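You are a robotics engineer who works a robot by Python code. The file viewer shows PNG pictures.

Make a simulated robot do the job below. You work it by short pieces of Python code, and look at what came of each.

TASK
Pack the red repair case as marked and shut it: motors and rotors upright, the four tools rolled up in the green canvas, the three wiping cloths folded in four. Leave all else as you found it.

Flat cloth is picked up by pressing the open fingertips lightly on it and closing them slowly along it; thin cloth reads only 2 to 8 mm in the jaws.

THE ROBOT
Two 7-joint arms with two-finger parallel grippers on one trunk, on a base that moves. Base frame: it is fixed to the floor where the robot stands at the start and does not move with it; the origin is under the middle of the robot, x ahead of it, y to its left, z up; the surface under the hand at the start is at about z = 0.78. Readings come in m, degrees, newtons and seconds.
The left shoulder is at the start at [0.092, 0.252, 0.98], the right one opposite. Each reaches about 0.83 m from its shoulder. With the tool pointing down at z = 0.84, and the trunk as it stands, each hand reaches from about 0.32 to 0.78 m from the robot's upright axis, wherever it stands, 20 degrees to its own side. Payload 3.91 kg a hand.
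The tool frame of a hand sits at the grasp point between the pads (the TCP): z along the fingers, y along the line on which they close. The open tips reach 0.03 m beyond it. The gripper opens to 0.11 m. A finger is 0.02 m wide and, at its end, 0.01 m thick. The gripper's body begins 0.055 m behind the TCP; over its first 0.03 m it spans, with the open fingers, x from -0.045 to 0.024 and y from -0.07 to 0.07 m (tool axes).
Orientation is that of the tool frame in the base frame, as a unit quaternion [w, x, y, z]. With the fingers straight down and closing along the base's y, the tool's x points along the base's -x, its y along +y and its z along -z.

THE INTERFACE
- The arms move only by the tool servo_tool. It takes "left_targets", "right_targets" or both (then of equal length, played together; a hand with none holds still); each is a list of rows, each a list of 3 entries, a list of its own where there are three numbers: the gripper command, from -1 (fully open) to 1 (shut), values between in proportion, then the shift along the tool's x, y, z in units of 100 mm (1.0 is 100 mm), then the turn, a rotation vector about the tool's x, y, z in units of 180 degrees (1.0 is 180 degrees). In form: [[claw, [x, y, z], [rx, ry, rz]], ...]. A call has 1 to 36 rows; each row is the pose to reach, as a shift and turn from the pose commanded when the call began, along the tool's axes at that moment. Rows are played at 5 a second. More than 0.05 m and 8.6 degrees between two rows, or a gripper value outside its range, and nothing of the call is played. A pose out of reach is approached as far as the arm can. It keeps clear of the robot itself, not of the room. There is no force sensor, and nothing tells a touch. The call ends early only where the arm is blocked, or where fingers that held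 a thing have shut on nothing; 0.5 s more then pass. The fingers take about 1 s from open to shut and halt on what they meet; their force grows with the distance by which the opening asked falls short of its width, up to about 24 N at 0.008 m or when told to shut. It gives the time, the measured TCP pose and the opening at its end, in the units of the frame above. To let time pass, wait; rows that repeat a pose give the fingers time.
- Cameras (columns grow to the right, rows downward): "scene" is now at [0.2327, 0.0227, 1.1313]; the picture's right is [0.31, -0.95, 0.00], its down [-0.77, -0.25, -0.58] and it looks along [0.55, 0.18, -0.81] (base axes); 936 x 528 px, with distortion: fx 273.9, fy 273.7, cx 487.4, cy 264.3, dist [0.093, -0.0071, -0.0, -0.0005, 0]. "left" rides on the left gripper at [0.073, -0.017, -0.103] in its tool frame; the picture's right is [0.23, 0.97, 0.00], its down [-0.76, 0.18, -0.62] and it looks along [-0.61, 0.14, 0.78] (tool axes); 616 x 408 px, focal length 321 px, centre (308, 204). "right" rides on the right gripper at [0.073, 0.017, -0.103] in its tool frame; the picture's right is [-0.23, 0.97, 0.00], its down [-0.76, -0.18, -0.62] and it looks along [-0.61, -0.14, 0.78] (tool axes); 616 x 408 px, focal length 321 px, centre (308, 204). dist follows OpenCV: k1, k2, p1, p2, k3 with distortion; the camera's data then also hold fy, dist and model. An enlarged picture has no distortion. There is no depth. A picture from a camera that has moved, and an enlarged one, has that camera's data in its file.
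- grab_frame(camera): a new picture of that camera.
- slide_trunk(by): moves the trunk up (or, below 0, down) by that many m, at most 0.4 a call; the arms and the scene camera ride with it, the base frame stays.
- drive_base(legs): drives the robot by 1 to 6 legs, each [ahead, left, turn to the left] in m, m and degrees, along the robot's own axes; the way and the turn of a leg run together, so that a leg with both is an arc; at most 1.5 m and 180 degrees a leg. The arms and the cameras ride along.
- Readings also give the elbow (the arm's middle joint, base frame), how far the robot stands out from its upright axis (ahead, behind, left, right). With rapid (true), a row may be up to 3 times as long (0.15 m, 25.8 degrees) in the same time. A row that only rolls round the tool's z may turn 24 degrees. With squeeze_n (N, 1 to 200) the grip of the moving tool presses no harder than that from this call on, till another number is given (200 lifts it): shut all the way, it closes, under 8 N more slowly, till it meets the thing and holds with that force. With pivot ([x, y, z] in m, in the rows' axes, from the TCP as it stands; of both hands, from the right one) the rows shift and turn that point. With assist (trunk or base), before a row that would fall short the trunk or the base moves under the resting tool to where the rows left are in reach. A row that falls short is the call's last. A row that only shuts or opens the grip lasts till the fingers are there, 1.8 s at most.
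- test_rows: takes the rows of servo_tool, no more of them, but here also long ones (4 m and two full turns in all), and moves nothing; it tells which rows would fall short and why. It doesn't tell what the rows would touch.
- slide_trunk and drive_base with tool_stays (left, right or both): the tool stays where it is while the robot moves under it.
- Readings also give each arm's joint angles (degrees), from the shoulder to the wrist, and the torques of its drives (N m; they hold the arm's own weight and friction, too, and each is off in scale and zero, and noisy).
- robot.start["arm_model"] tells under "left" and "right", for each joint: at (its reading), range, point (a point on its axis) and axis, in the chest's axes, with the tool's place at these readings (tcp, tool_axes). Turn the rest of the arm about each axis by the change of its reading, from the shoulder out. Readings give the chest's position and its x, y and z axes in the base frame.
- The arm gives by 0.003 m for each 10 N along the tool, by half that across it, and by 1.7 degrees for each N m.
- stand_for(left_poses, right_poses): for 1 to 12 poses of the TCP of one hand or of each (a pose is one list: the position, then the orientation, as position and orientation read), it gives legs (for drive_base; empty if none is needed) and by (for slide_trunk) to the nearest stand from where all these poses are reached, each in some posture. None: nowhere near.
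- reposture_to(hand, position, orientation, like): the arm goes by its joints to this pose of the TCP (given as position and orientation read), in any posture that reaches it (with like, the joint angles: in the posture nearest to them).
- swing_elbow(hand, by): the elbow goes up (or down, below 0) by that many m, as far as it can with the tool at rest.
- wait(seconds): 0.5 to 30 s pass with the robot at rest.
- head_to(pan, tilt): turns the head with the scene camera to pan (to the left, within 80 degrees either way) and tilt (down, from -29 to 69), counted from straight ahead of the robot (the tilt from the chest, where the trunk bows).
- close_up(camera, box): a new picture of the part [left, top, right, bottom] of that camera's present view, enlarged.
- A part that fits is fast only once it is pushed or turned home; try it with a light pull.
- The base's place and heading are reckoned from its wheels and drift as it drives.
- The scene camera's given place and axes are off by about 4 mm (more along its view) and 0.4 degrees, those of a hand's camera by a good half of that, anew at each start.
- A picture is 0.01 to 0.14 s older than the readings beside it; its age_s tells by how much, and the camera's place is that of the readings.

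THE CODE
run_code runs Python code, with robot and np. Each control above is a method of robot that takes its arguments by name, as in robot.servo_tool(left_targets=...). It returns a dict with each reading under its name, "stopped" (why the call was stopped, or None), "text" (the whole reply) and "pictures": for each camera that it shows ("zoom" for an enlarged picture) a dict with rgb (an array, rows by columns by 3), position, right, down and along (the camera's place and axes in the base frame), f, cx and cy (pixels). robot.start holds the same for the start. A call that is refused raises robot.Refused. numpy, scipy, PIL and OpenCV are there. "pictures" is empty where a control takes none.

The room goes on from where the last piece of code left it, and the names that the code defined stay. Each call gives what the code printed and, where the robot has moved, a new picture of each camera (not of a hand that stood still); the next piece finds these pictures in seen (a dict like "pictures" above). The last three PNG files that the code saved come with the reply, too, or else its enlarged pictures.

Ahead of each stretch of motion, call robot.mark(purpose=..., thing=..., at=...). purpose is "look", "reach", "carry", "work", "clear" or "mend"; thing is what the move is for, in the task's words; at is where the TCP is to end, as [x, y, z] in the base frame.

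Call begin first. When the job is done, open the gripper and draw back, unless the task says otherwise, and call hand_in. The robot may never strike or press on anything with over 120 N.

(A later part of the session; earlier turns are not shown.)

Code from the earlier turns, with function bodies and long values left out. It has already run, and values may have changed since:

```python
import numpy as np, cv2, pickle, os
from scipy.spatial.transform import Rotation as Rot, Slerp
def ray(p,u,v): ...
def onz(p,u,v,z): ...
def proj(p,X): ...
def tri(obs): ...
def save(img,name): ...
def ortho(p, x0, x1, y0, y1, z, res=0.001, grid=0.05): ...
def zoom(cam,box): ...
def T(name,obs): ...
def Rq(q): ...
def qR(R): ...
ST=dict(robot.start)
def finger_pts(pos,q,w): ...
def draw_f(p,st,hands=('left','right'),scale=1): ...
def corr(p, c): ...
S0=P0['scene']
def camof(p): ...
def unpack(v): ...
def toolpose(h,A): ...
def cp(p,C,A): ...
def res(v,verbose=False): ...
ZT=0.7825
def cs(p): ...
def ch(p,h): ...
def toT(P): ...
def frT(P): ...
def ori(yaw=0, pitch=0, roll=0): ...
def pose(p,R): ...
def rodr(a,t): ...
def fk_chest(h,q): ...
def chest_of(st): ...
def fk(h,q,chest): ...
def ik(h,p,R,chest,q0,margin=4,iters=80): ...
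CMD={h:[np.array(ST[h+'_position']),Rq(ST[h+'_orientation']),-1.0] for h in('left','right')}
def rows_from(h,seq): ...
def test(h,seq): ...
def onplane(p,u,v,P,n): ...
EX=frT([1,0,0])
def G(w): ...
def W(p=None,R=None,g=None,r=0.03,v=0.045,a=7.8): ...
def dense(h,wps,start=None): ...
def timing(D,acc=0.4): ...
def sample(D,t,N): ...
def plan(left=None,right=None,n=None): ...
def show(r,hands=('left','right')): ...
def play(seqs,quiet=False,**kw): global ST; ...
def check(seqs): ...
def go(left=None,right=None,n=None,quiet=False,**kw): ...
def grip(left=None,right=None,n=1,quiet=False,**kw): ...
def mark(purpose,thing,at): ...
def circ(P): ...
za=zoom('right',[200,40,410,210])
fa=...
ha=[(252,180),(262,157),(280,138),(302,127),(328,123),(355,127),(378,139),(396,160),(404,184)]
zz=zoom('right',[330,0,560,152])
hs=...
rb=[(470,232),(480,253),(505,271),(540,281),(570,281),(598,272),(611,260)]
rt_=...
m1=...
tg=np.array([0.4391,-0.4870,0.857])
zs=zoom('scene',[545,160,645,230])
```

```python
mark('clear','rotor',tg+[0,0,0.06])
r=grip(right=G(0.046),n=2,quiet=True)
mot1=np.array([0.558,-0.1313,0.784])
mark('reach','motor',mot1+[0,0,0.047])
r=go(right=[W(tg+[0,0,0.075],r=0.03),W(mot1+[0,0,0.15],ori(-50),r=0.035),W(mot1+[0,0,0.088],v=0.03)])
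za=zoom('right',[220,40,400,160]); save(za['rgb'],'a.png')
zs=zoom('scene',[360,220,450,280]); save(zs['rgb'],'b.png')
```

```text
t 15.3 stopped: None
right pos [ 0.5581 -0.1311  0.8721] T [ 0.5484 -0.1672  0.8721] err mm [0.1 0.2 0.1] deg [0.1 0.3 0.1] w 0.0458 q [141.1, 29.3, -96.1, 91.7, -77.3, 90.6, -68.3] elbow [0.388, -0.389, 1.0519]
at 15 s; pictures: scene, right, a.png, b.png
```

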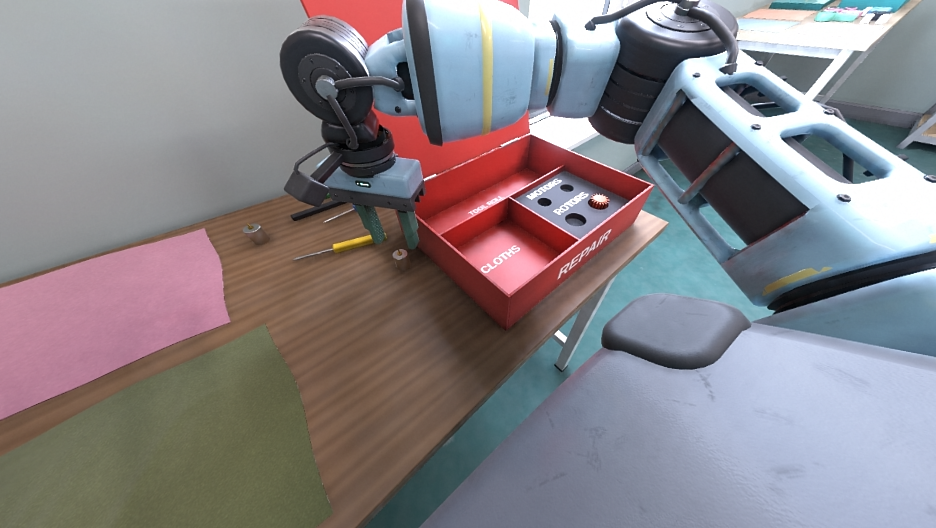

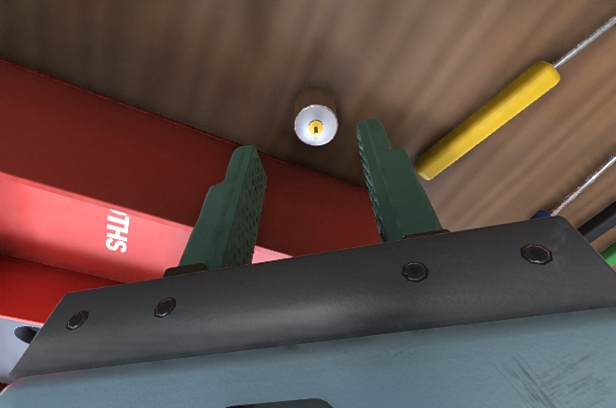

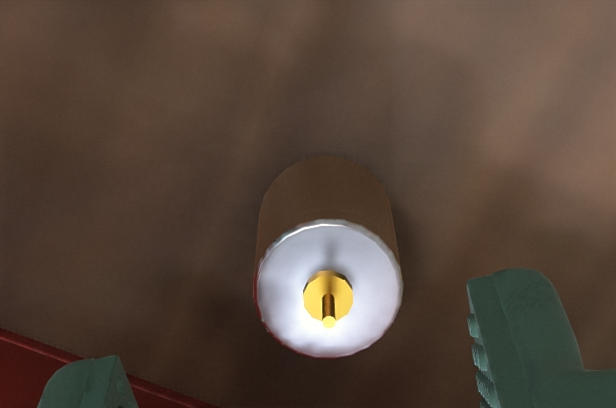

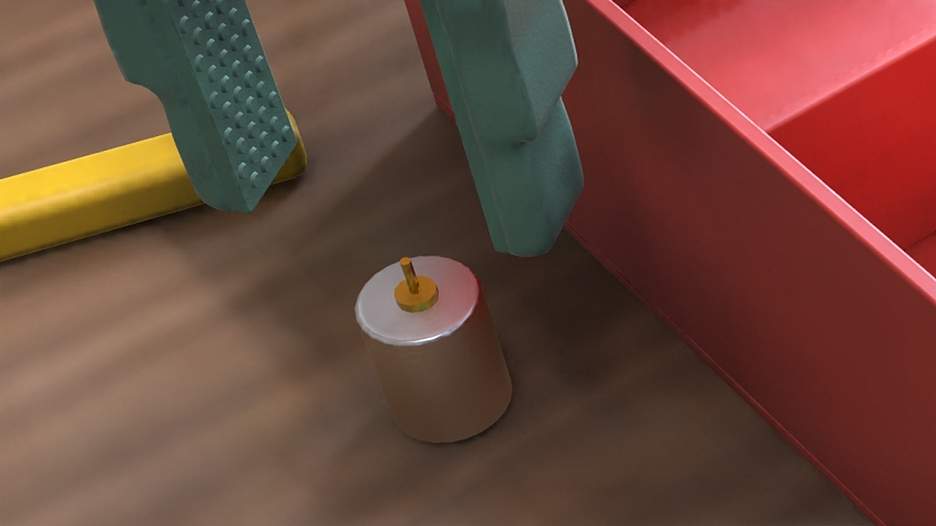

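```python
top=[(329,219),(365,228),(392,252),(403,288),(394,323),(368,349),(330,359),(291,349),(264,323),(254,288),(265,252),(292,228)]
bot=[(260,210),(273,179),(297,160),(326,154),(356,160),(381,180),(393,208)]
tops=[(356,312),(364,286),(388,265),(425,256),(460,262),(479,281),(478,307),(458,332),(420,346),(385,344),(363,331)]
bots=[(398,425),(420,439),(450,442),(482,432),(505,412),(512,390)]
for z in (0.812,0.814,0.816): print('top',z,circ([onz(ch(za,'right'),u,v,z) for u,v in top]),circ([onz(cs(zs),u,v,z) for u,v in tops]))
for z in (0.7825,0.784): print('bot',z,circ([onz(ch(za,'right'),u,v,z) for u,v in bot]),circ([onz(cs(zs),u,v,z) for u,v in bots]))
```

```text
top 0.812 (array([ 0.5617, -0.1298]), np.float64(0.011851357855623561), np.float64(9.301482730666752e-05)) (array([ 0.5601, -0.1319]), np.float64(0.01193735686719876), np.float64(0.0002103699809738507))
top 0.814 (array([ 0.5612, -0.129 ]), np.float64(0.011705548329114815), np.float64(9.187044806392978e-05)) (array([ 0.558 , -0.1314]), np.float64(0.011865375965341752), np.float64(0.00020910147395647054))
top 0.816 (array([ 0.5608, -0.1282]), np.float64(0.011559738802595188), np.float64(9.07260688212359e-05)) (array([ 0.556 , -0.1309]), np.float64(0.011793395063484934), np.float64(0.00020783296693910685))
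bot 0.7825 (array([ 0.5617, -0.1298]), np.float64(0.012138789809762747), np.float64(5.3806613226602255e-05)) (array([ 0.5614, -0.1324]), np.float64(0.011728636235776855), np.float64(6.575389591090204e-05))
bot 0.784 (array([ 0.5614, -0.1293]), np.float64(0.012043984866906002), np.float64(5.3386379169265884e-05)) (array([ 0.5599, -0.1321]), np.float64(0.011679926742800323), np.float64(6.548081736497149e-05))
at 15 s; pictures: none, as the robot has not moved
```

```python
mot1=np.array([0.5612,-0.1296,0.784])
r=go(right=[W(mot1+[0,0,0.07],r=0.008,v=0.02),W(mot1+[0,0,0.0455],v=0.015)])
r=grip(right=1,squeeze_n=12)
assert 0.02<r['right_gripper_width']<0.026
M2=np.array([0.5117,-0.4818,0.8255])
mark('carry','motor',M2+[0,0,0.032])
r=go(right=[W(mot1+[0,0,0.175],r=0.035),W(M2+[0,0,0.122],ori(-45),r=0.035),W(M2+[0,0,0.07],v=0.03)])
za=zoom('right',[220,60,400,200]); save(za['rgb'],'a.png')
zs=zoom('scene',[525,145,625,215]); save(zs['rgb'],'b.png')
```

```text
t 16.5 stopped: None
right pos [ 0.5611 -0.1291  0.8298] T [ 0.5515 -0.1654  0.8298] err mm [-0.1  0.5  0.3] deg [-0.  -0.1 -0.1] w 0.0458 q [138.0, 28.9, -99.2, 92.4, -80.4, 85.9, -67.7] elbow [0.3919, -0.3871, 1.0359]
t 17.8 stopped: None
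right pos [ 0.5611 -0.1291  0.8296] T [ 0.5515 -0.1654  0.8296] err mm [-0.1  0.5  0.1] deg [-0.  -0.1 -0.1] w 0.023 q [138.0, 28.9, -99.2, 92.4, -80.4, 85.9, -67.7] elbow [0.3919, -0.3871, 1.0359]
t 21.1 stopped: None
right pos [ 0.5117 -0.4818  0.8951] T [ 0.4792 -0.5142  0.8951] err mm [ 0.   0.  -0.4] deg [ 0.2 -0.1 -0. ] w 0.023 q [146.3, 71.5, -96.8, 91.5, -83.4, 101.4, -114.7] elbow [0.2189, -0.5579, 1.0211]
at 21 s; pictures: scene, right, a.png, b.png
```

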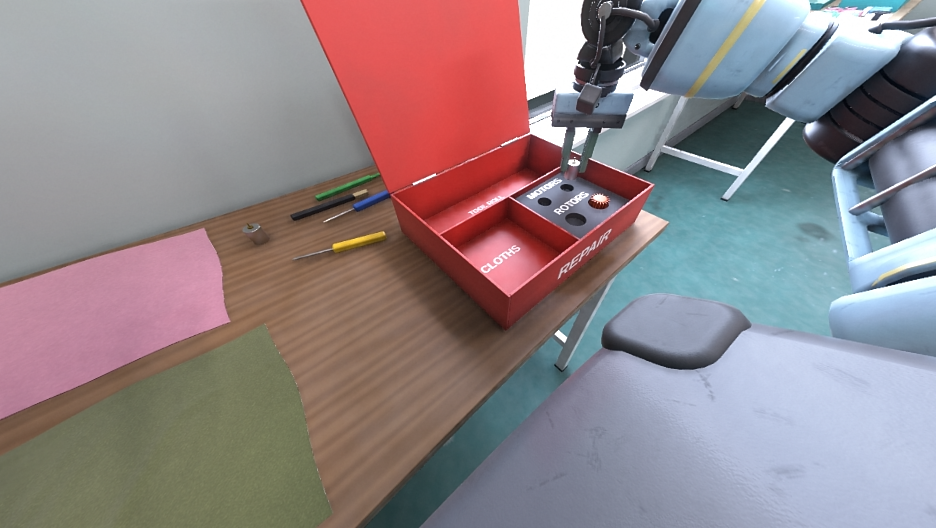

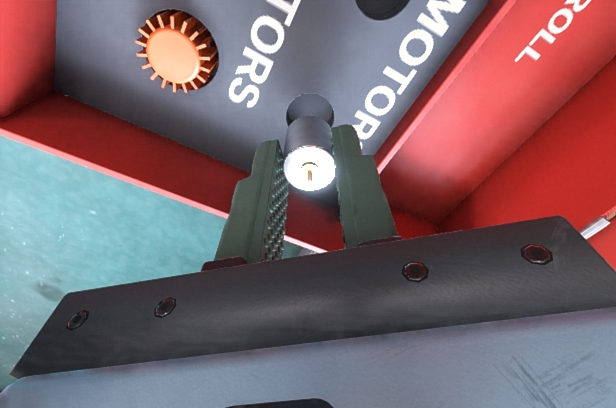

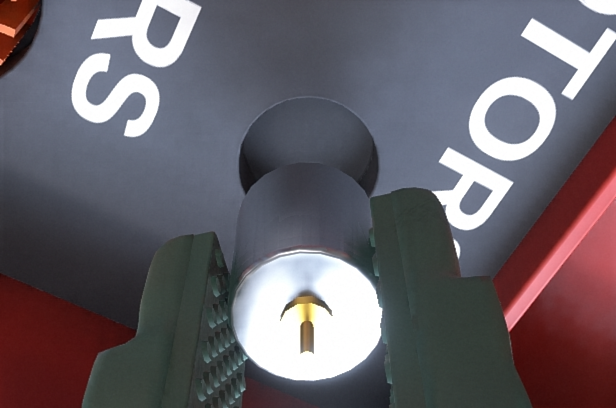

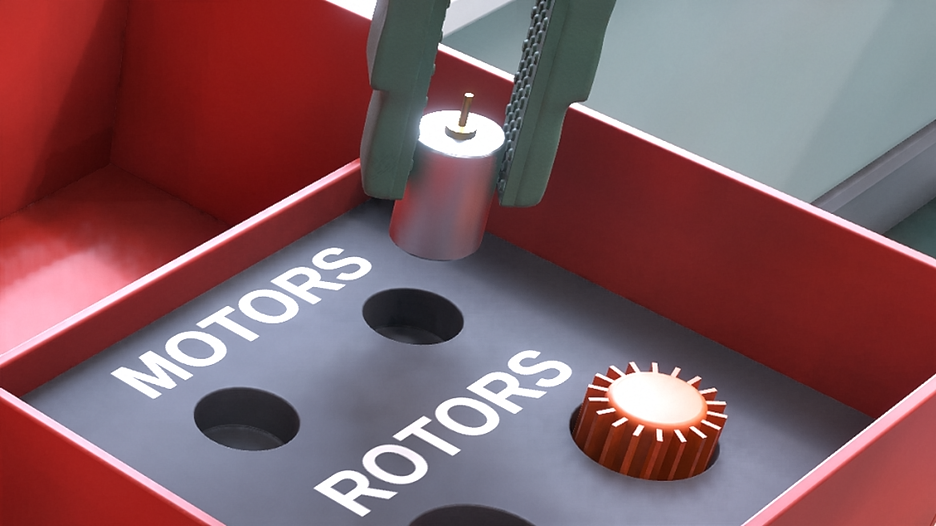

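```python
hole=[(244,190),(239,160),(247,131),(267,109),(290,99),(312,96),(338,103),(360,119),(375,142),(378,165),(374,190)]
mb=[(240,208),(252,186),(275,169),(305,161),(335,167),(358,183),(368,197)]
mt=[(306,248),(270,256),(243,277),(231,310),(240,345),(268,371),(308,380),(345,372),(372,350),(382,315),(372,281),(343,256)]
for z in (0.8235,0.8255,0.8275): print('hole',z,circ([onz(ch(za,'right'),u,v,z) for u,v in hole]))
for dz in (-0.002,0,0.002): print(dz,'bot',circ([onz(ch(za,'right'),u,v,0.8485+dz) for u,v in mb]),'top',circ([onz(ch(za,'right'),u,v,0.8785+dz) for u,v in mt]))
print(onz(cs(zs),413,316,0.825),onz(cs(zs),461,134,0.8785),circ([onz(cs(zs),u,v,0.8485) for u,v in [(390,233),(400,249),(420,258),(445,261),(468,256),(481,245)]]))
```

```text
hole 0.8235 (array([ 0.5127, -0.4817]), np.float64(0.013689503706602215), np.float64(0.00010962893853447354))
hole 0.8255 (array([ 0.5122, -0.481 ]), np.float64(0.013532118211998323), np.float64(0.00010836855648666223))
hole 0.8275 (array([ 0.5118, -0.4803]), np.float64(0.013374732717390146), np.float64(0.00010710817443896171))
-0.002 bot (array([ 0.513 , -0.4831]), np.float64(0.012070487768812295), np.float64(4.841426480113844e-05)) top (array([ 0.5129, -0.4831]), np.float64(0.011641235289230603), np.float64(0.00013106045536976315))
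0 bot (array([ 0.5124, -0.4822]), np.float64(0.011910572922955205), np.float64(4.777285247077298e-05)) top (array([ 0.5123, -0.482 ]), np.float64(0.011448756839811757), np.float64(0.00012889347629888056))
0.002 bot (array([ 0.5119, -0.4814]), np.float64(0.01175065807719729), np.float64(4.7131440140176855e-05)) top (array([ 0.5116, -0.481 ]), np.float64(0.011256278390414404), np.float64(0.00012672649722800033))
[ 0.5067 -0.4805  0.825 ] [ 0.5052 -0.4796  0.8785] (array([ 0.5066, -0.4815]), np.float64(0.01173140541414434), np.float64(0.00015978603381915096))
at 21 s; pictures: none, as the robot has not moved
```

```python
tg=np.array([0.5116,-0.4812,0.859])
mark('carry','motor',tg)
r=go(right=[W(tg+[0,0,0.018],r=0.005,v=0.015),W(tg,v=0.007)])
assert abs(r['right_position'][2]-tg[2])<0.0015
zs=zoom('scene',[525,145,625,215]); save(zs['rgb'],'b.png')
for x in (0.22,0.16,0.10,0.04):
    for y,R in ((-0.03,ori(-40,-40,30)),(-0.12,ori(-40,-45,10))):
        print(x,y,test('right',[([0.42,-0.2,0.9],ori(-40),1),([0.3,y,0.76],R,1),([x,y,0.74],R,1)])[:200])
```

```text
t 22.3 stopped: None
right pos [ 0.512  -0.4808  0.8597] T [ 0.4795 -0.5132  0.8597] err mm [0.4 0.4 0.7] deg [ 0.2 -0.1 -0. ] w 0.023 q [142.3, 72.6, -97.5, 93.2, -84.8, 96.8, -114.3] elbow [0.216, -0.5611, 1.01]
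0.22 -0.03 every row is in reach
0.22 -0.12 every row is in reach
0.16 -0.03 right hand would fall short: row 3 (row 3: joint 4 at its end (1 is at the shoulder); short by 0.019 m and 0.0 degrees; the last pose is in reach with the trunk moved by 0.05 m; with assist the robot 
0.16 -0.12 right hand would fall short: row 3 (row 3: joint 4 at its end (1 is at the shoulder); short by 0.011 m and 0.0 degrees; the last pose is in reach with the trunk moved by 0.05 m; with assist the robot 
0.1 -0.03 right hand would fall short: row 3 (row 3: joint 4 at its end (1 is at the shoulder); short by 0.082 m and 0.0 degrees; the last pose is in reach with the trunk moved by 0.1 m; with assist the robot l
0.1 -0.12 right hand would fall short: row 3 (row 3: joint 4 at its end (1 is at the shoulder); short by 0.074 m and 0.0 degrees; the last pose is in reach with the trunk moved by 0.1 m; with assist the robot l
0.04 -0.03 right hand would fall short: row 3 (row 3: joint 4 at its end (1 is at the shoulder); short by 0.143 m and 0.0 degrees; the last pose is in reach with the trunk moved by 0.15 m; with assist the robot 
0.04 -0.12 right hand would fall short: row 3 (row 3: joint 4 at its end (1 is at the shoulder); short by 0.136 m and 0.0 degrees; the last pose is in reach with the trunk moved by 0.15 m; with assist the robot
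at 22 s; pictures: scene, right, b.png
```

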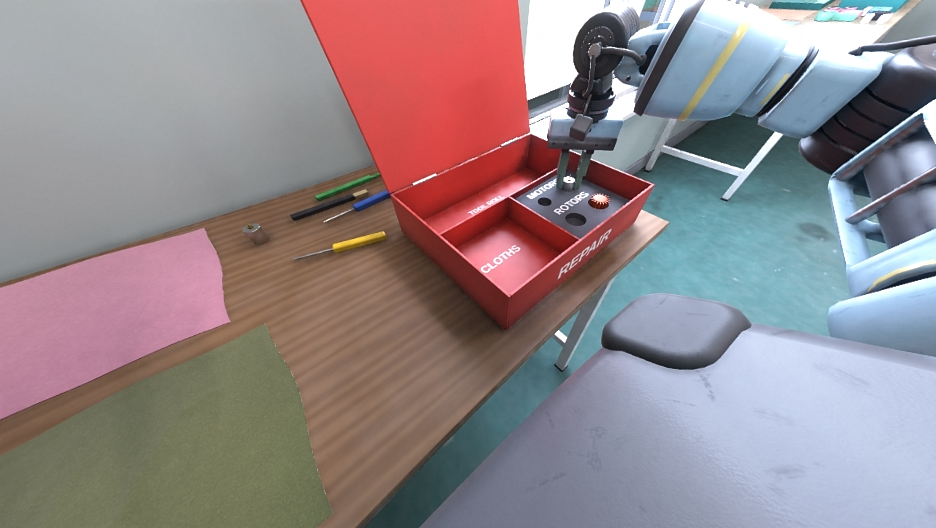

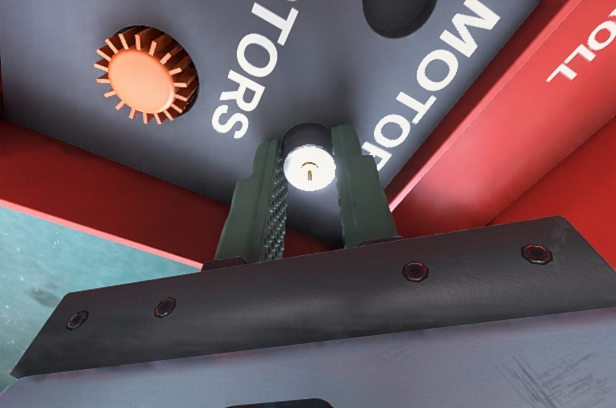

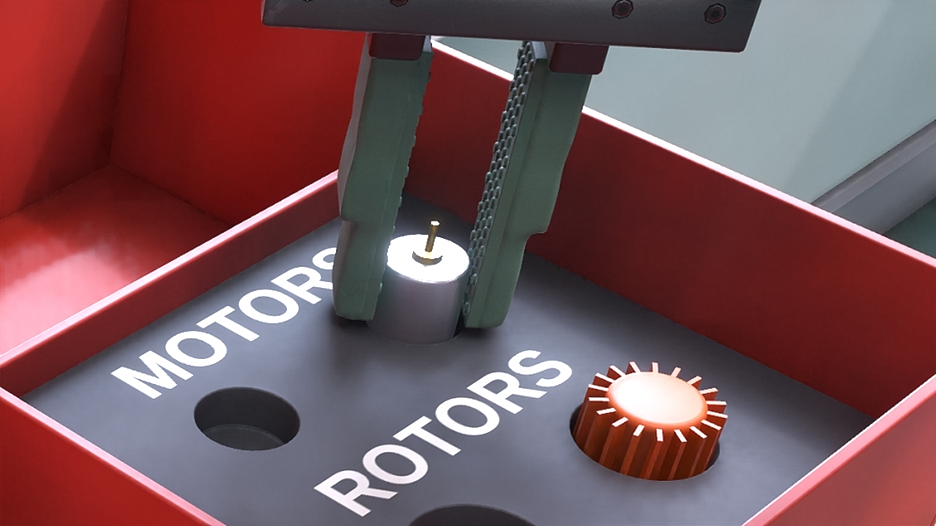

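```python
mark('clear','motor',[0.46,-0.33,0.97])
r=grip(right=G(0.04),n=2,quiet=True)
r=go(right=[W(tg+[0,0,0.09],r=0.035),W([0.46,-0.30,0.98],ori(-35),G(0.055))])
def chest_at(u,v,hd):
    Rb=Rot.from_euler('z',hd,degrees=True).as_matrix(); c0,M0=chest_of(robot.start)
    return Rb@c0+np.array([u,v,0]),Rb@M0
def lid_clear(pts):
    out=[]
    for a,b in((pts[1],pts[3]),(pts[3],pts[5])):
        P=a+(b-a)*np.linspace(0,1,20)[:,None]; d=np.array([np.sin(np.radians(16)),0,np.cos(np.radians(16))]); h0=np.array([0.631,0,0.87])
        s=np.clip((P-h0)@d,0,0.29); Q=h0+s[:,None]*d; Q[:,1]=np.clip(P[:,1],-0.565,-0.213); out.append(np.linalg.norm(P-Q,axis=1).min())
    return min(out)
tests={'rotor2':([0.554,0.31,0.826],ori(-10)),'motor2':([0.763,-0.016,0.83],ori(-40)),'R1':([0.402,-0.443,0.857],ori(-50)),'M1':([0.474,-0.443,0.86],ori(-50)),
'green':([0.822,-0.165,0.812],ori(-86,0,-20)),'blue':([0.747,-0.195,0.812],ori(-86,0,-25)),'black':([0.789,-0.13,0.812],ori(-90,0,-10)),'canvas':([0.5,0.17,0.815],ori(-90,0,-10))}
for b in [(0.10,0.2,0),(0.10,0.26,8),(0.09,0.28,12)]:
    print(b)
    for k,(p,R) in tests.items():
        q,e,pp=ik('right',np.array(p),R,chest_at(*b),[140,30,-97,90,-80,85,-60]); print('  ',k,np.round(q),round(e,4),'elbow',np.round(pp[3],2),'lid',round(lid_clear(pp),3))
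```

```text
t 25.2 stopped: None
right pos [ 0.4601 -0.2993  0.9797] T [ 0.4396 -0.3287  0.9797] err mm [ 0.1  0.7 -0.3] deg [-0.2  0.1  0.1] w 0.0549 q [154.1, 58.5, -90.0, 110.0, -68.1, 106.7, -90.4] elbow [0.2688, -0.52, 1.0711]
(0.1, 0.2, 0)
   rotor2 [137.  -5. -95.  85. -80.  86. -81.] 0.0 elbow [0.52 0.   1.03] lid 0.267
   motor2 [ 135.   27.  -99.   64.  -81.   89. -103.] 0.0 elbow [ 0.5  -0.18  1.02] lid 0.121
   R1 [ 149.  109.  -93.  102.  -93.  109. -137.] 0.0 elbow [ 0.12 -0.38  0.95] lid 0.269
   M1 [ 148.   97.  -96.   92.  -92.  105. -135.] 0.0 elbow [ 0.18 -0.39  0.97] lid 0.201
   green [ 133.   19. -109.   32.  -92.   90.  -82.] 0.0003 elbow [ 0.52 -0.13  1.  ] lid 0.096
   blue [ 140.   38. -112.   70.  -97.   92.  -64.] 0.0001 elbow [ 0.47 -0.24  1.03] lid 0.059
   black [ 135.   29. -106.   53.  -86.   89.  -67.] 0.0 elbow [ 0.49 -0.19  1.02] lid 0.075
   canvas [ 143.   13. -101.  114.  -77.   87.    8.] 0.0 elbow [ 0.51 -0.1   1.06] lid 0.203
(0.1, 0.26, 8)
   rotor2 [138.  17. -96. 105. -80.  85. -74.] 0.0001 elbow [0.55 0.   1.04] lid 0.247
   motor2 [ 137.   48. -100.   77.  -83.   90. -104.] 0.0001 elbow [ 0.5  -0.17  1.02] lid 0.125
   R1 [ 143.  117.  -84.   88.  -99.  110. -153.] 0.0002 elbow [ 0.15 -0.3   0.95] lid 0.269
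   M1 [ 148.  106.  -90.   79. -100.  109. -151.] 0.0 elbow [ 0.21 -0.31  0.96] lid 0.201
   green [ 136.   42. -110.   48.  -95.   89.  -80.] 0.0001 elbow [ 0.52 -0.14  1.01] lid 0.093
   blue [ 142.   58. -113.   77. -102.   93.  -68.] 0.0 elbow [ 0.46 -0.21  1.02] lid 0.067
   black [ 138.   50. -107.   64.  -89.   89.  -69.] 0.0001 elbow [ 0.49 -0.18  1.02] lid 0.081
   canvas [ 145.   34. -104.  129.  -79.   88.   10.] 0.0 elbow [ 0.53 -0.1   1.06] lid 0.191
(0.09, 0.28, 12)
   rotor2 [138.  26. -97. 111. -81.  85. -74.] 0.0 elbow [0.56 0.   1.04] lid 0.245
   motor2 [ 138.   56. -101.   78.  -84.   90. -107.] 0.0 elbow [ 0.49 -0.16  1.02] lid 0.132
   R1 [ 140.  120.  -81.   80. -100.  109. -160.] 0.0001 elbow [ 0.16 -0.27  0.95] lid 0.269
   M1 [ 144.  108.  -85.   71. -103.  108. -158.] 0.0 elbow [ 0.23 -0.28  0.96] lid 0.201
   green [ 137.   48. -111.   48.  -96.   88.  -83.] 0.0 elbow [ 0.51 -0.12  1.01] lid 0.101
   blue [ 144.   65. -114.   76. -104.   93.  -72.] 0.0 elbow [ 0.45 -0.2   1.02] lid 0.073
   black [ 139.   56. -107.   63.  -90.   89.  -72.] 0.0001 elbow [ 0.49 -0.16  1.01] lid 0.089
   canvas [ 145.   44. -105.  134.  -80.   89.    9.] 0.0 elbow [ 0.52 -0.1   1.05] lid 0.194
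at 25 s; pictures: scene, right
```

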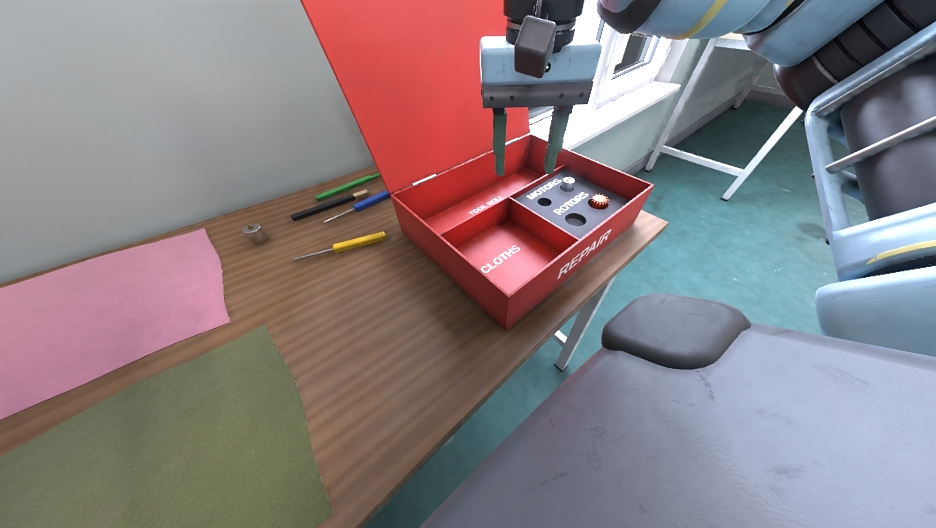

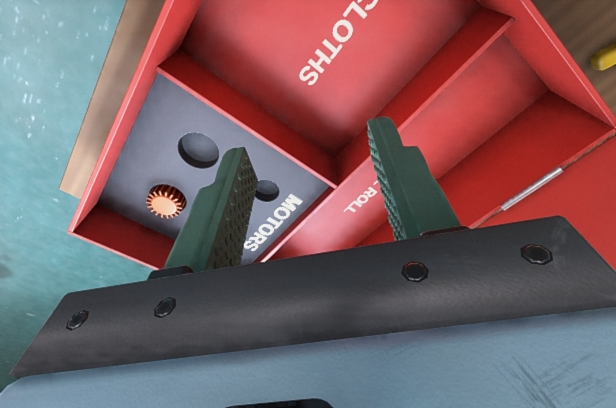

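```python
for u,v in [(130,12),(170,60),(225,122)]:
    print([np.round(toT(onplane(cs(S0),u,v,frT([w,0,0]),EX)),2) for w in (0.91,0.95,1.0)])
save(np.clip((S0['rgb'][0:528,0:468].astype(float)-40)*2,0,255),'a.png')
```

```text
[array([0.91, 1.03, 0.87]), array([0.95, 1.09, 0.86]), array([1.  , 1.16, 0.84])]
[array([0.91, 1.03, 0.78]), array([0.95, 1.09, 0.76]), array([1.  , 1.17, 0.73])]
[array([0.91, 1.02, 0.63]), array([0.95, 1.08, 0.6 ]), array([1.  , 1.15, 0.56])]
at 25 s; pictures: a.png
```

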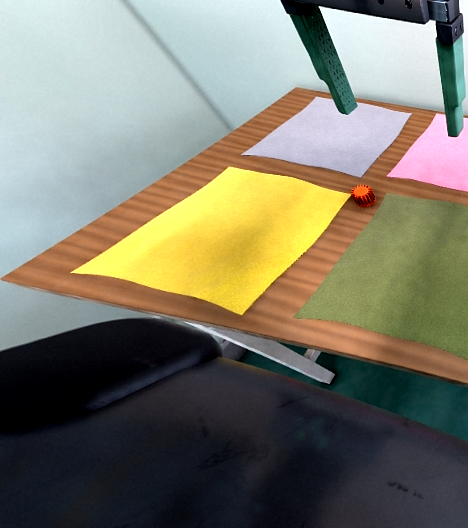

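```python
def sync(r,hands=('left','right')):
    global ST
    ST=r
    for h in hands: CMD[h]=[np.array(r[h+'_position']),Rq(r[h+'_orientation']),CMD[h][2]]
mark('reach','rotor',[0.5325,0.3457,0.826])
r=robot.drive_base(legs=[[0.097,0.259,7.5]]); print(r['text']); sync(r)
```

```text
t: 28.4
left_position: [0.5302, 0.5115, 1.0109]
left_orientation: [0.001, -0.065, 0.998, -0.003]
left_gripper_width: 0.11
left_joint angles: [157.7, 40.4, -91.7, 101.6, 117.3, -102.4, 63.7]
left_joint torques: [15.4, -2.6, 7.7, -2.24, 0.05, -0.03, -0.06]
left_elbow: [0.343, 0.7441, 1.1201]
right_position: [0.5752, 0.0249, 0.9799]
right_orientation: [0.0, 0.235, 0.972, -0.001]
right_gripper_width: 0.0549
right_joint angles: [154.1, 58.6, -90.0, 110.0, -68.1, 106.7, -90.5]
right_joint torques: [10.0, -5.52, 7.33, -2.72, -0.07, 0.27, 0.07]
right_elbow: [0.4149, -0.2203, 1.0711]
trunk travel left (down, up): [-0.239, 0.276]
robot x, y, heading: [0.0795, 0.2592, 7.8]
stands out: [0.53, 0.32, 0.51, 0.59]
chest position: [0.1543, 0.2701, 0.9919]
chest axes: [[0.7933, 0.1076, -0.5993], [-0.1345, 0.9909, -0.0002], [0.5938, 0.0808, 0.8006]]
head pan, tilt: [-37.9, 48.0]
at 28 s; pictures: scene, right, left
```

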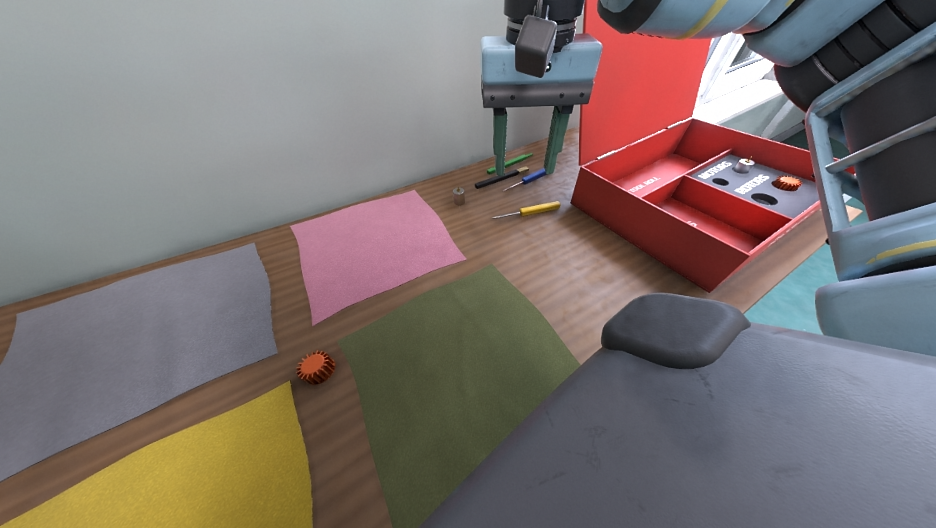

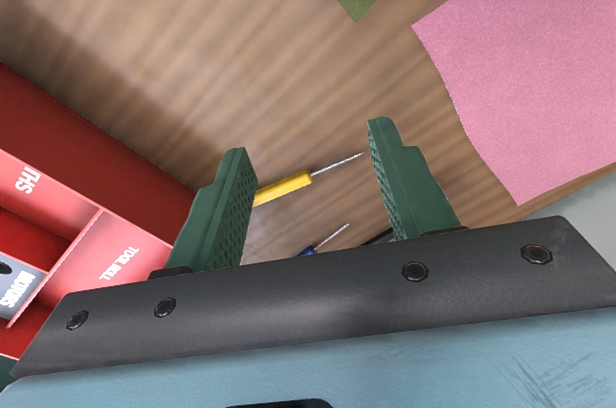

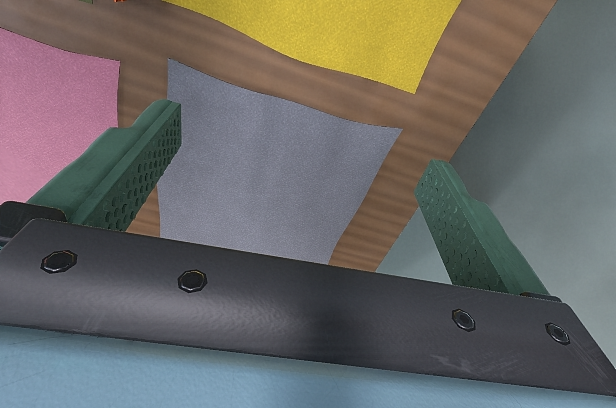

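```python
P2=dict(seen); S2=cs(P2['scene'])
zc2=ZT+0.002
for n,u,v,z,old in [('pinkNR',466,259,zc2,(0.61,0.0999)),('pinkNL',312,325,zc2,(0.6072,0.3468)),('canvFR',493,264,zc2,(0.5775,0.0667)),('pinkFR',414,189,zc2,(0.8602,0.1015)),('yelFR',290,381,zc2,(0.5415,0.3798)),('NLbot',710,292,ZT,(0.3567,-0.1902)),('R1',764,199,0.825,(0.430,-0.416)),('M1',720,181.5,0.825,(0.502,-0.4115))]:
    X=onz(S2,u,v,z); print(n,X,np.round((X[:2]-old)*1000,1))
za=zoom('scene',[270,335,360,395]); save(za['rgb'],'a.png')
zb=zoom('scene',[440,140,580,230]); save(zb['rgb'],'b.png')
zc_=zoom('scene',[680,140,830,230]); save(zc_['rgb'],'c.png')
```

```text
pinkNR [0.6103 0.1049 0.7845] [0.3 5. ]
pinkNL [0.6073 0.3513 0.7845] [0.1 4.5]
canvFR [0.5756 0.0697 0.7845] [-1.9  3. ]
pinkFR [0.863  0.1055 0.7845] [2.8 4. ]
yelFR [0.5384 0.3832 0.7845] [-3.1  3.4]
NLbot [ 0.3574 -0.1893  0.7825] [0.7 0.9]
R1 [ 0.4314 -0.4112  0.825 ] [1.4 4.8]
M1 [ 0.504  -0.4072  0.825 ] [2.  4.3]
at 28 s; pictures: a.png, b.png, c.png
```

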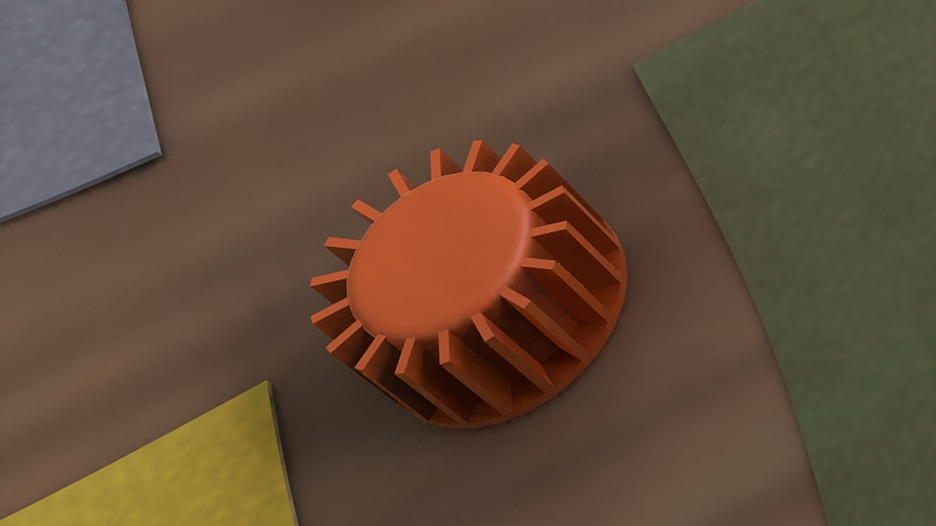

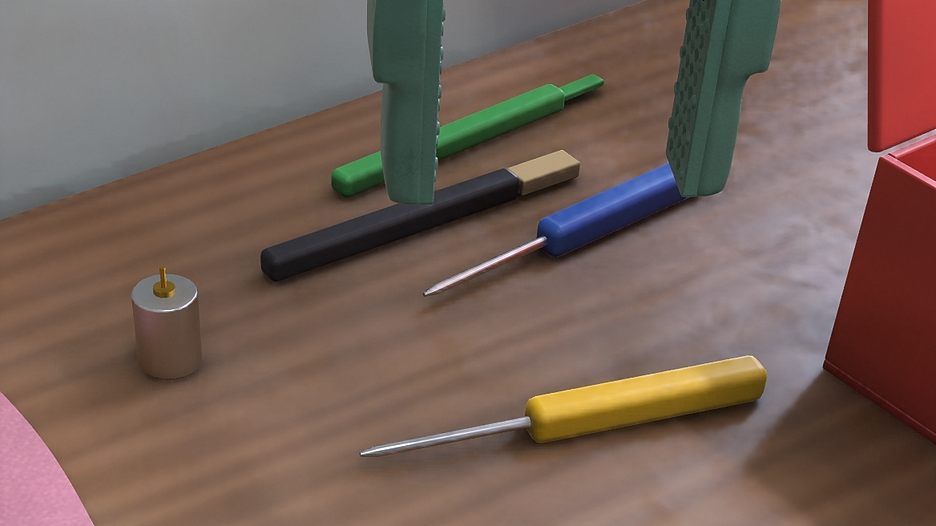

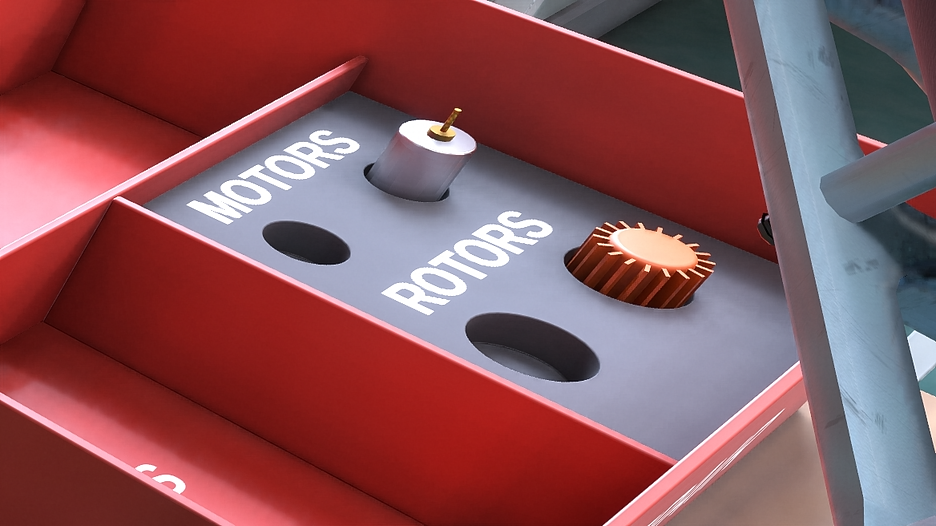

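```python
mot2=onz(cs(zb),165,292,0.8135); print(mot2, onz(cs(zb),169,358,ZT))
fb=[(477,141),(435,150),(393,172),(355,204),(328,239),(312,281),(312,320),(328,350),(358,369),(398,375),(444,362),(488,339),(527,305),(555,264),(566,225),(562,189),(544,161),(514,145)]
c_,rr,_=circ([onz(cs(za),u,v,0.8065) for u,v in fb]); rot2=np.array([*c_,0.784]); print(rot2,rr)
M1=onz(cs(zc_),306,243,0.825); R1=onz(cs(zc_),532,347,0.825); print(M1,R1)
mot2[2]=0.784
s=plan(right=[W(mot2+[-0.01,0,0.13],ori(-45),G(0.05),r=0.04),W(mot2+[0,0,0.046]),W(mot2+[-0.03,0,0.15]),W([0.52,-0.1,0.95],ori(-55)),W(M1+[0,0,0.12],ori(-65)),W(M1+[0,0,0.034])])
print(check(s))
mark('reach','motor',mot2+[0,0,0.046])
r=go(right=[W(mot2+[-0.005,0,0.135],ori(-45),G(0.05),r=0.04),W(mot2+[0,0,0.088],v=0.03)])
za=zoom('right',[220,40,400,160]); save(za['rgb'],'a.png')
```

```text
[0.7666 0.0384 0.8135] [0.7707 0.0374 0.7825]
[0.532  0.3513 0.784 ] 0.016763515814433843
[ 0.5031 -0.4068  0.825 ] [ 0.4311 -0.4115  0.825 ]
right hand would fall short: row 16, 17, 18, 19, 20, 21 (row 16: joint 1, 6 at its end (1 is at the shoulder); short by 0.017 m and 1.0 degrees; another posture of the arm reaches the last pose; with assist the robot looks for a place from which the rows are in reach)
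t 30.3 stopped: None
right pos [0.7664 0.0383 0.8711] T [ 0.7673 -0.0118  0.8711] err mm [-0.2 -0.1 -0.9] deg [0.2 0.2 0.1] w 0.049 q [138.2, 37.8, -96.0, 66.4, -82.0, 94.6, -98.8] elbow [0.5021, -0.1189, 1.0331]
at 30 s; pictures: scene, right, a.png
```

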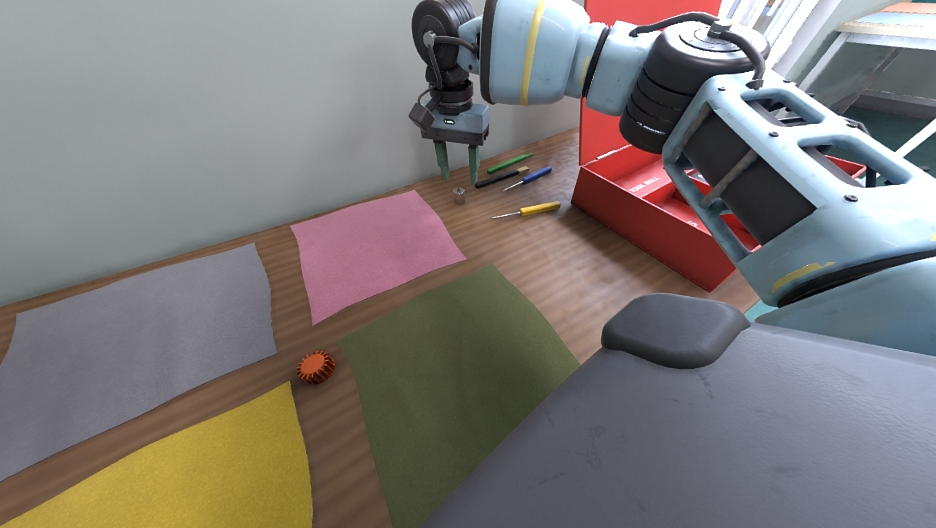

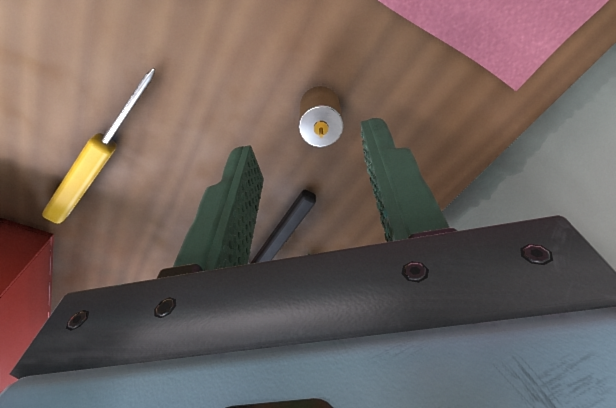

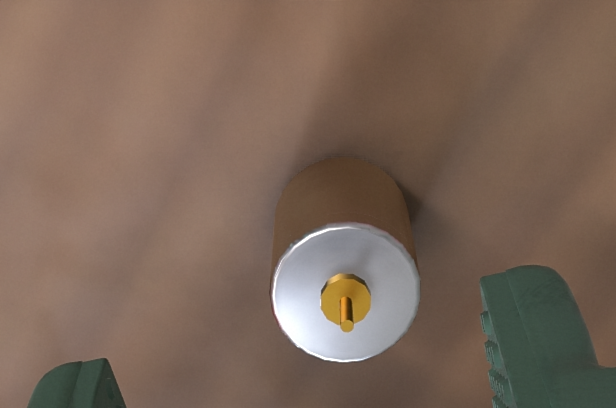

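```python
top=[(346,222),(382,231),(409,255),(420,291),(411,326),(385,352),(346,362),(308,352),(281,326),(271,291),(282,255),(309,231)]
bot=[(277,208),(290,181),(314,162),(343,156),(373,162),(398,182),(409,210)]
for z in (0.812,0.814,0.816): print('top',z,circ([onz(ch(za,'right'),u,v,z) for u,v in top]))
print(circ([onz(ch(za,'right'),u,v,0.784) for u,v in bot]))
M1t=M1+[0.004,-0.001,0.0005]
for lean in (0,12,18):
  for yaw in (-60,-75):
    s=plan(right=[W(mot2+[0,0,0.046]),W(mot2+[0,0,0.11]),W([0.55,-0.06,0.94],ori(-55,0,-lean)),W(M1t+[0,0.01,0.11],ori(yaw,0,-lean)),W(M1t+[0,0,0.07],ori(yaw),r=0),W(M1t+[0,0,0.034])])
    print(lean,yaw,len(s['right']),check(s)[:170])
```

```text
top 0.812 (array([0.7722, 0.0413]), np.float64(0.011819676204614068), np.float64(0.00013734009738547112))
top 0.814 (array([0.7717, 0.0421]), np.float64(0.011673266908557663), np.float64(0.0001356388776034007))
top 0.816 (array([0.7711, 0.0428]), np.float64(0.011526857612526578), np.float64(0.00013393765782130135))
(array([0.7721, 0.042 ]), np.float64(0.011973767404172114), np.float64(4.768657779466137e-05))
0 -60 19 every row is in reach
0 -75 19 every row is in reach
12 -60 19 right hand would fall short: row 11, 12, 13, 14, 15, 16, 17 (row 11: joint 1, 6 at its end (1 is at the shoulder); short by 0.045 m and 1.0 degrees; another posture of th
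12 -75 19 right hand would fall short: row 11, 12, 13, 14, 15, 16, 17 (row 11: joint 1, 6 at its end (1 is at the shoulder); short by 0.045 m and 3.0 degrees; another posture of th
18 -60 20 right hand would fall short: row 10, 11, 12, 13, 14, 15, 16, 17, 18, 19 (row 10: joint 1, 6 at its end (1 is at the shoulder); short by 0.026 m and 0.0 degrees; another p
18 -75 20 right hand would fall short: row 10, 11, 12, 13, 14, 15, 16, 17, 18, 19 (row 10: joint 1, 6 at its end (1 is at the shoulder); short by 0.026 m and 2.0 degrees; another p
at 30 s; pictures: scene
```

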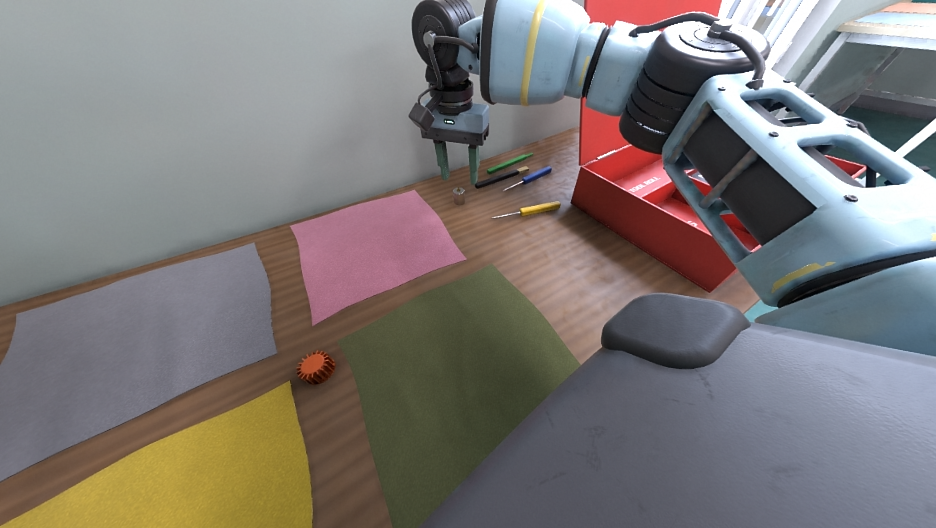

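```python
mot2=np.array([0.7719,0.0418,0.784])
r=go(right=[W(mot2+[0,0,0.072],r=0.008,v=0.02),W(mot2+[0,0,0.0455],v=0.015)])
r=grip(right=1,squeeze_n=12)
assert 0.02<r['right_gripper_width']<0.026
mark('carry','motor',M1t+[0,0,0.034])
r=go(right=[W(mot2+[0,0,0.11],r=0.04),W([0.55,-0.06,0.94],ori(-55),r=0.1),W(M1t+[0,0.0,0.112],ori(-65),r=0.035),W(M1t+[0,0,0.07],v=0.03)])
za=zoom('right',[220,60,400,200]); save(za['rgb'],'a.png')
```

```text
t 31.5 stopped: None
right pos [0.7714 0.0407 0.8292] T [ 0.7724 -0.0097  0.8292] err mm [-0.5 -1.1 -0.3] deg [ 0.3  0.  -0. ] w 0.049 q [135.2, 37.4, -98.3, 66.3, -82.5, 89.7, -98.9] elbow [0.506, -0.1169, 1.016]
t 33.0 stopped: None
right pos [0.7721 0.0416 0.8292] T [ 0.7732 -0.0089  0.8292] err mm [ 0.2 -0.2 -0.3] deg [ 0.3  0.  -0. ] w 0.023 q [135.2, 37.3, -98.2, 66.1, -82.5, 89.7, -98.9] elbow [0.506, -0.116, 1.0159]
t 37.8 stopped: None
right pos [ 0.5067 -0.4085  0.8952] T [ 0.479  -0.4407  0.8952] err mm [-0.4 -0.7 -0.3] deg [-0.   0.2  0.2] w 0.023 q [114.2, 99.0, -61.4, 77.5, -91.7, 106.3, -128.7] elbow [0.2271, -0.3101, 1.0]
at 38 s; pictures: scene, right, a.png
```

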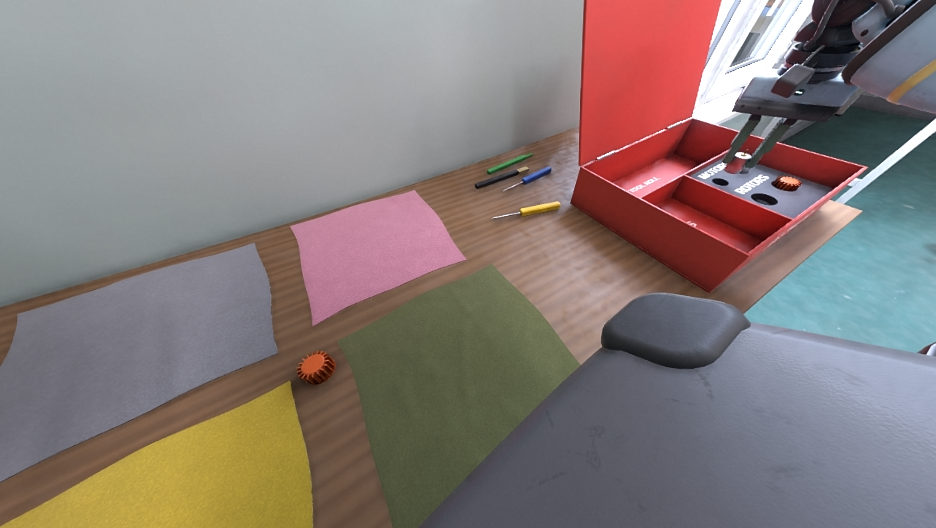

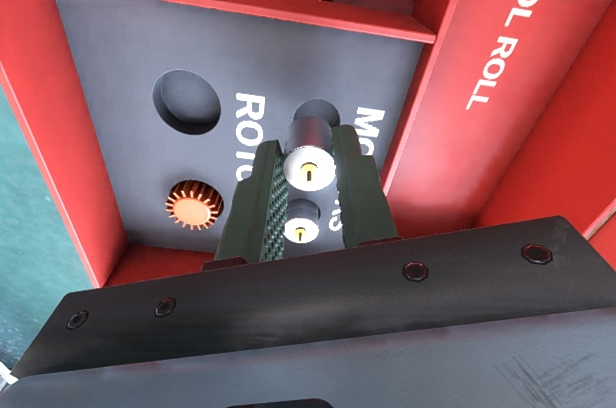

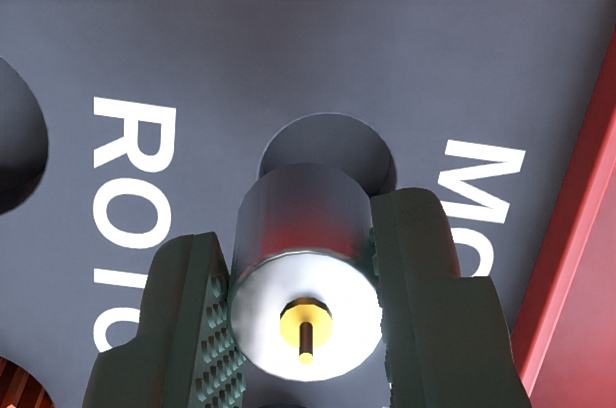

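```python
hole=[(258,174),(265,149),(283,127),(305,115),(329,112),(355,118),(377,133),(392,155),(397,180)]
mb=[(239,208),(251,187),(274,170),(304,162),(334,167),(357,183),(368,198)]
mt=[(305,249),(269,257),(242,278),(229,311),(238,346),(266,372),(306,381),(344,373),(371,351),(381,316),(371,282),(342,257)]
for z in (0.8235,0.8255,0.8275): print('hole',z,circ([onz(ch(za,'right'),u,v,z) for u,v in hole]))
print('bot',circ([onz(ch(za,'right'),u,v,0.8486) for u,v in mb]),'top',circ([onz(ch(za,'right'),u,v,0.8786) for u,v in mt]))
zb=zoom('right',[110,50,260,150]); save(zb['rgb'],'a.png')
zs=zoom('scene',[690,135,810,215]); save(zs['rgb'],'b.png')
```

```text
hole 0.8235 (array([ 0.5112, -0.4112]), np.float64(0.013664879587156687), np.float64(0.000106866161386907))
hole 0.8255 (array([ 0.511 , -0.4104]), np.float64(0.013507597200401065), np.float64(0.00010563613481998496))
hole 0.8275 (array([ 0.5107, -0.4095]), np.float64(0.013350314813647441), np.float64(0.000104406108253094))
bot (array([ 0.5067, -0.4097]), np.float64(0.012045318022207731), np.float64(6.624403274260549e-05)) top (array([ 0.5066, -0.4093]), np.float64(0.01149279759580115), np.float64(0.00010609884993358933))
at 38 s; pictures: a.png, b.png
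```

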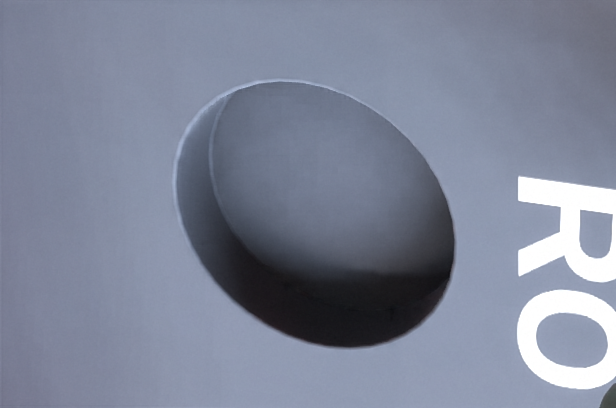

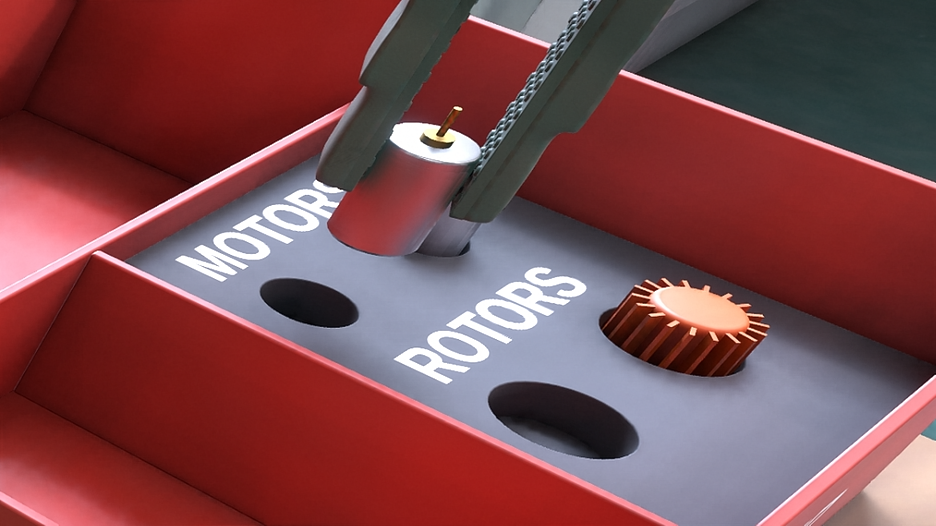

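```python
h1=[(173,180),(185,131),(220,95),(275,79),(335,90),(390,122),(435,172),(455,240),(442,295),(400,336),(345,349),(285,337),(228,298),(188,243)]
c_,rr,_=circ([onz(ch(zb,'right'),u,v,0.825) for u,v in h1]); R1t=np.array([*c_,0.825]); print(R1t,rr)
tg=np.array([0.5111,-0.4096,0.859])
mark('carry','motor',tg)
r=go(right=[W(tg+[0,0,0.02],r=0.005,v=0.012),W(tg,v=0.007)])
zs=zoom('scene',[690,135,810,215]); save(zs['rgb'],'b.png')
for yaw in (-20,-50):
    s=plan(right=[W(tg+[0,0,0.075]),W([0.52,-0.05,0.93],ori(-50)),W(rot2+[0,0,0.12],ori(yaw)),W(rot2+[0,0,0.042])]); print(check(s)[:250])
```

```text
[ 0.439  -0.4157  0.825 ] 0.018536402787900457
t 39.0 stopped: None
right pos [ 0.511  -0.4097  0.8587] T [ 0.4832 -0.4422  0.8587] err mm [-0.1 -0.1 -0.3] deg [0.1 0.1 0.2] w 0.023 q [111.3, 99.9, -66.1, 78.2, -89.2, 99.2, -128.5] elbow [0.2229, -0.31, 0.9999]
every row is in reach
every row is in reach
at 39 s; pictures: scene, right, b.png
```

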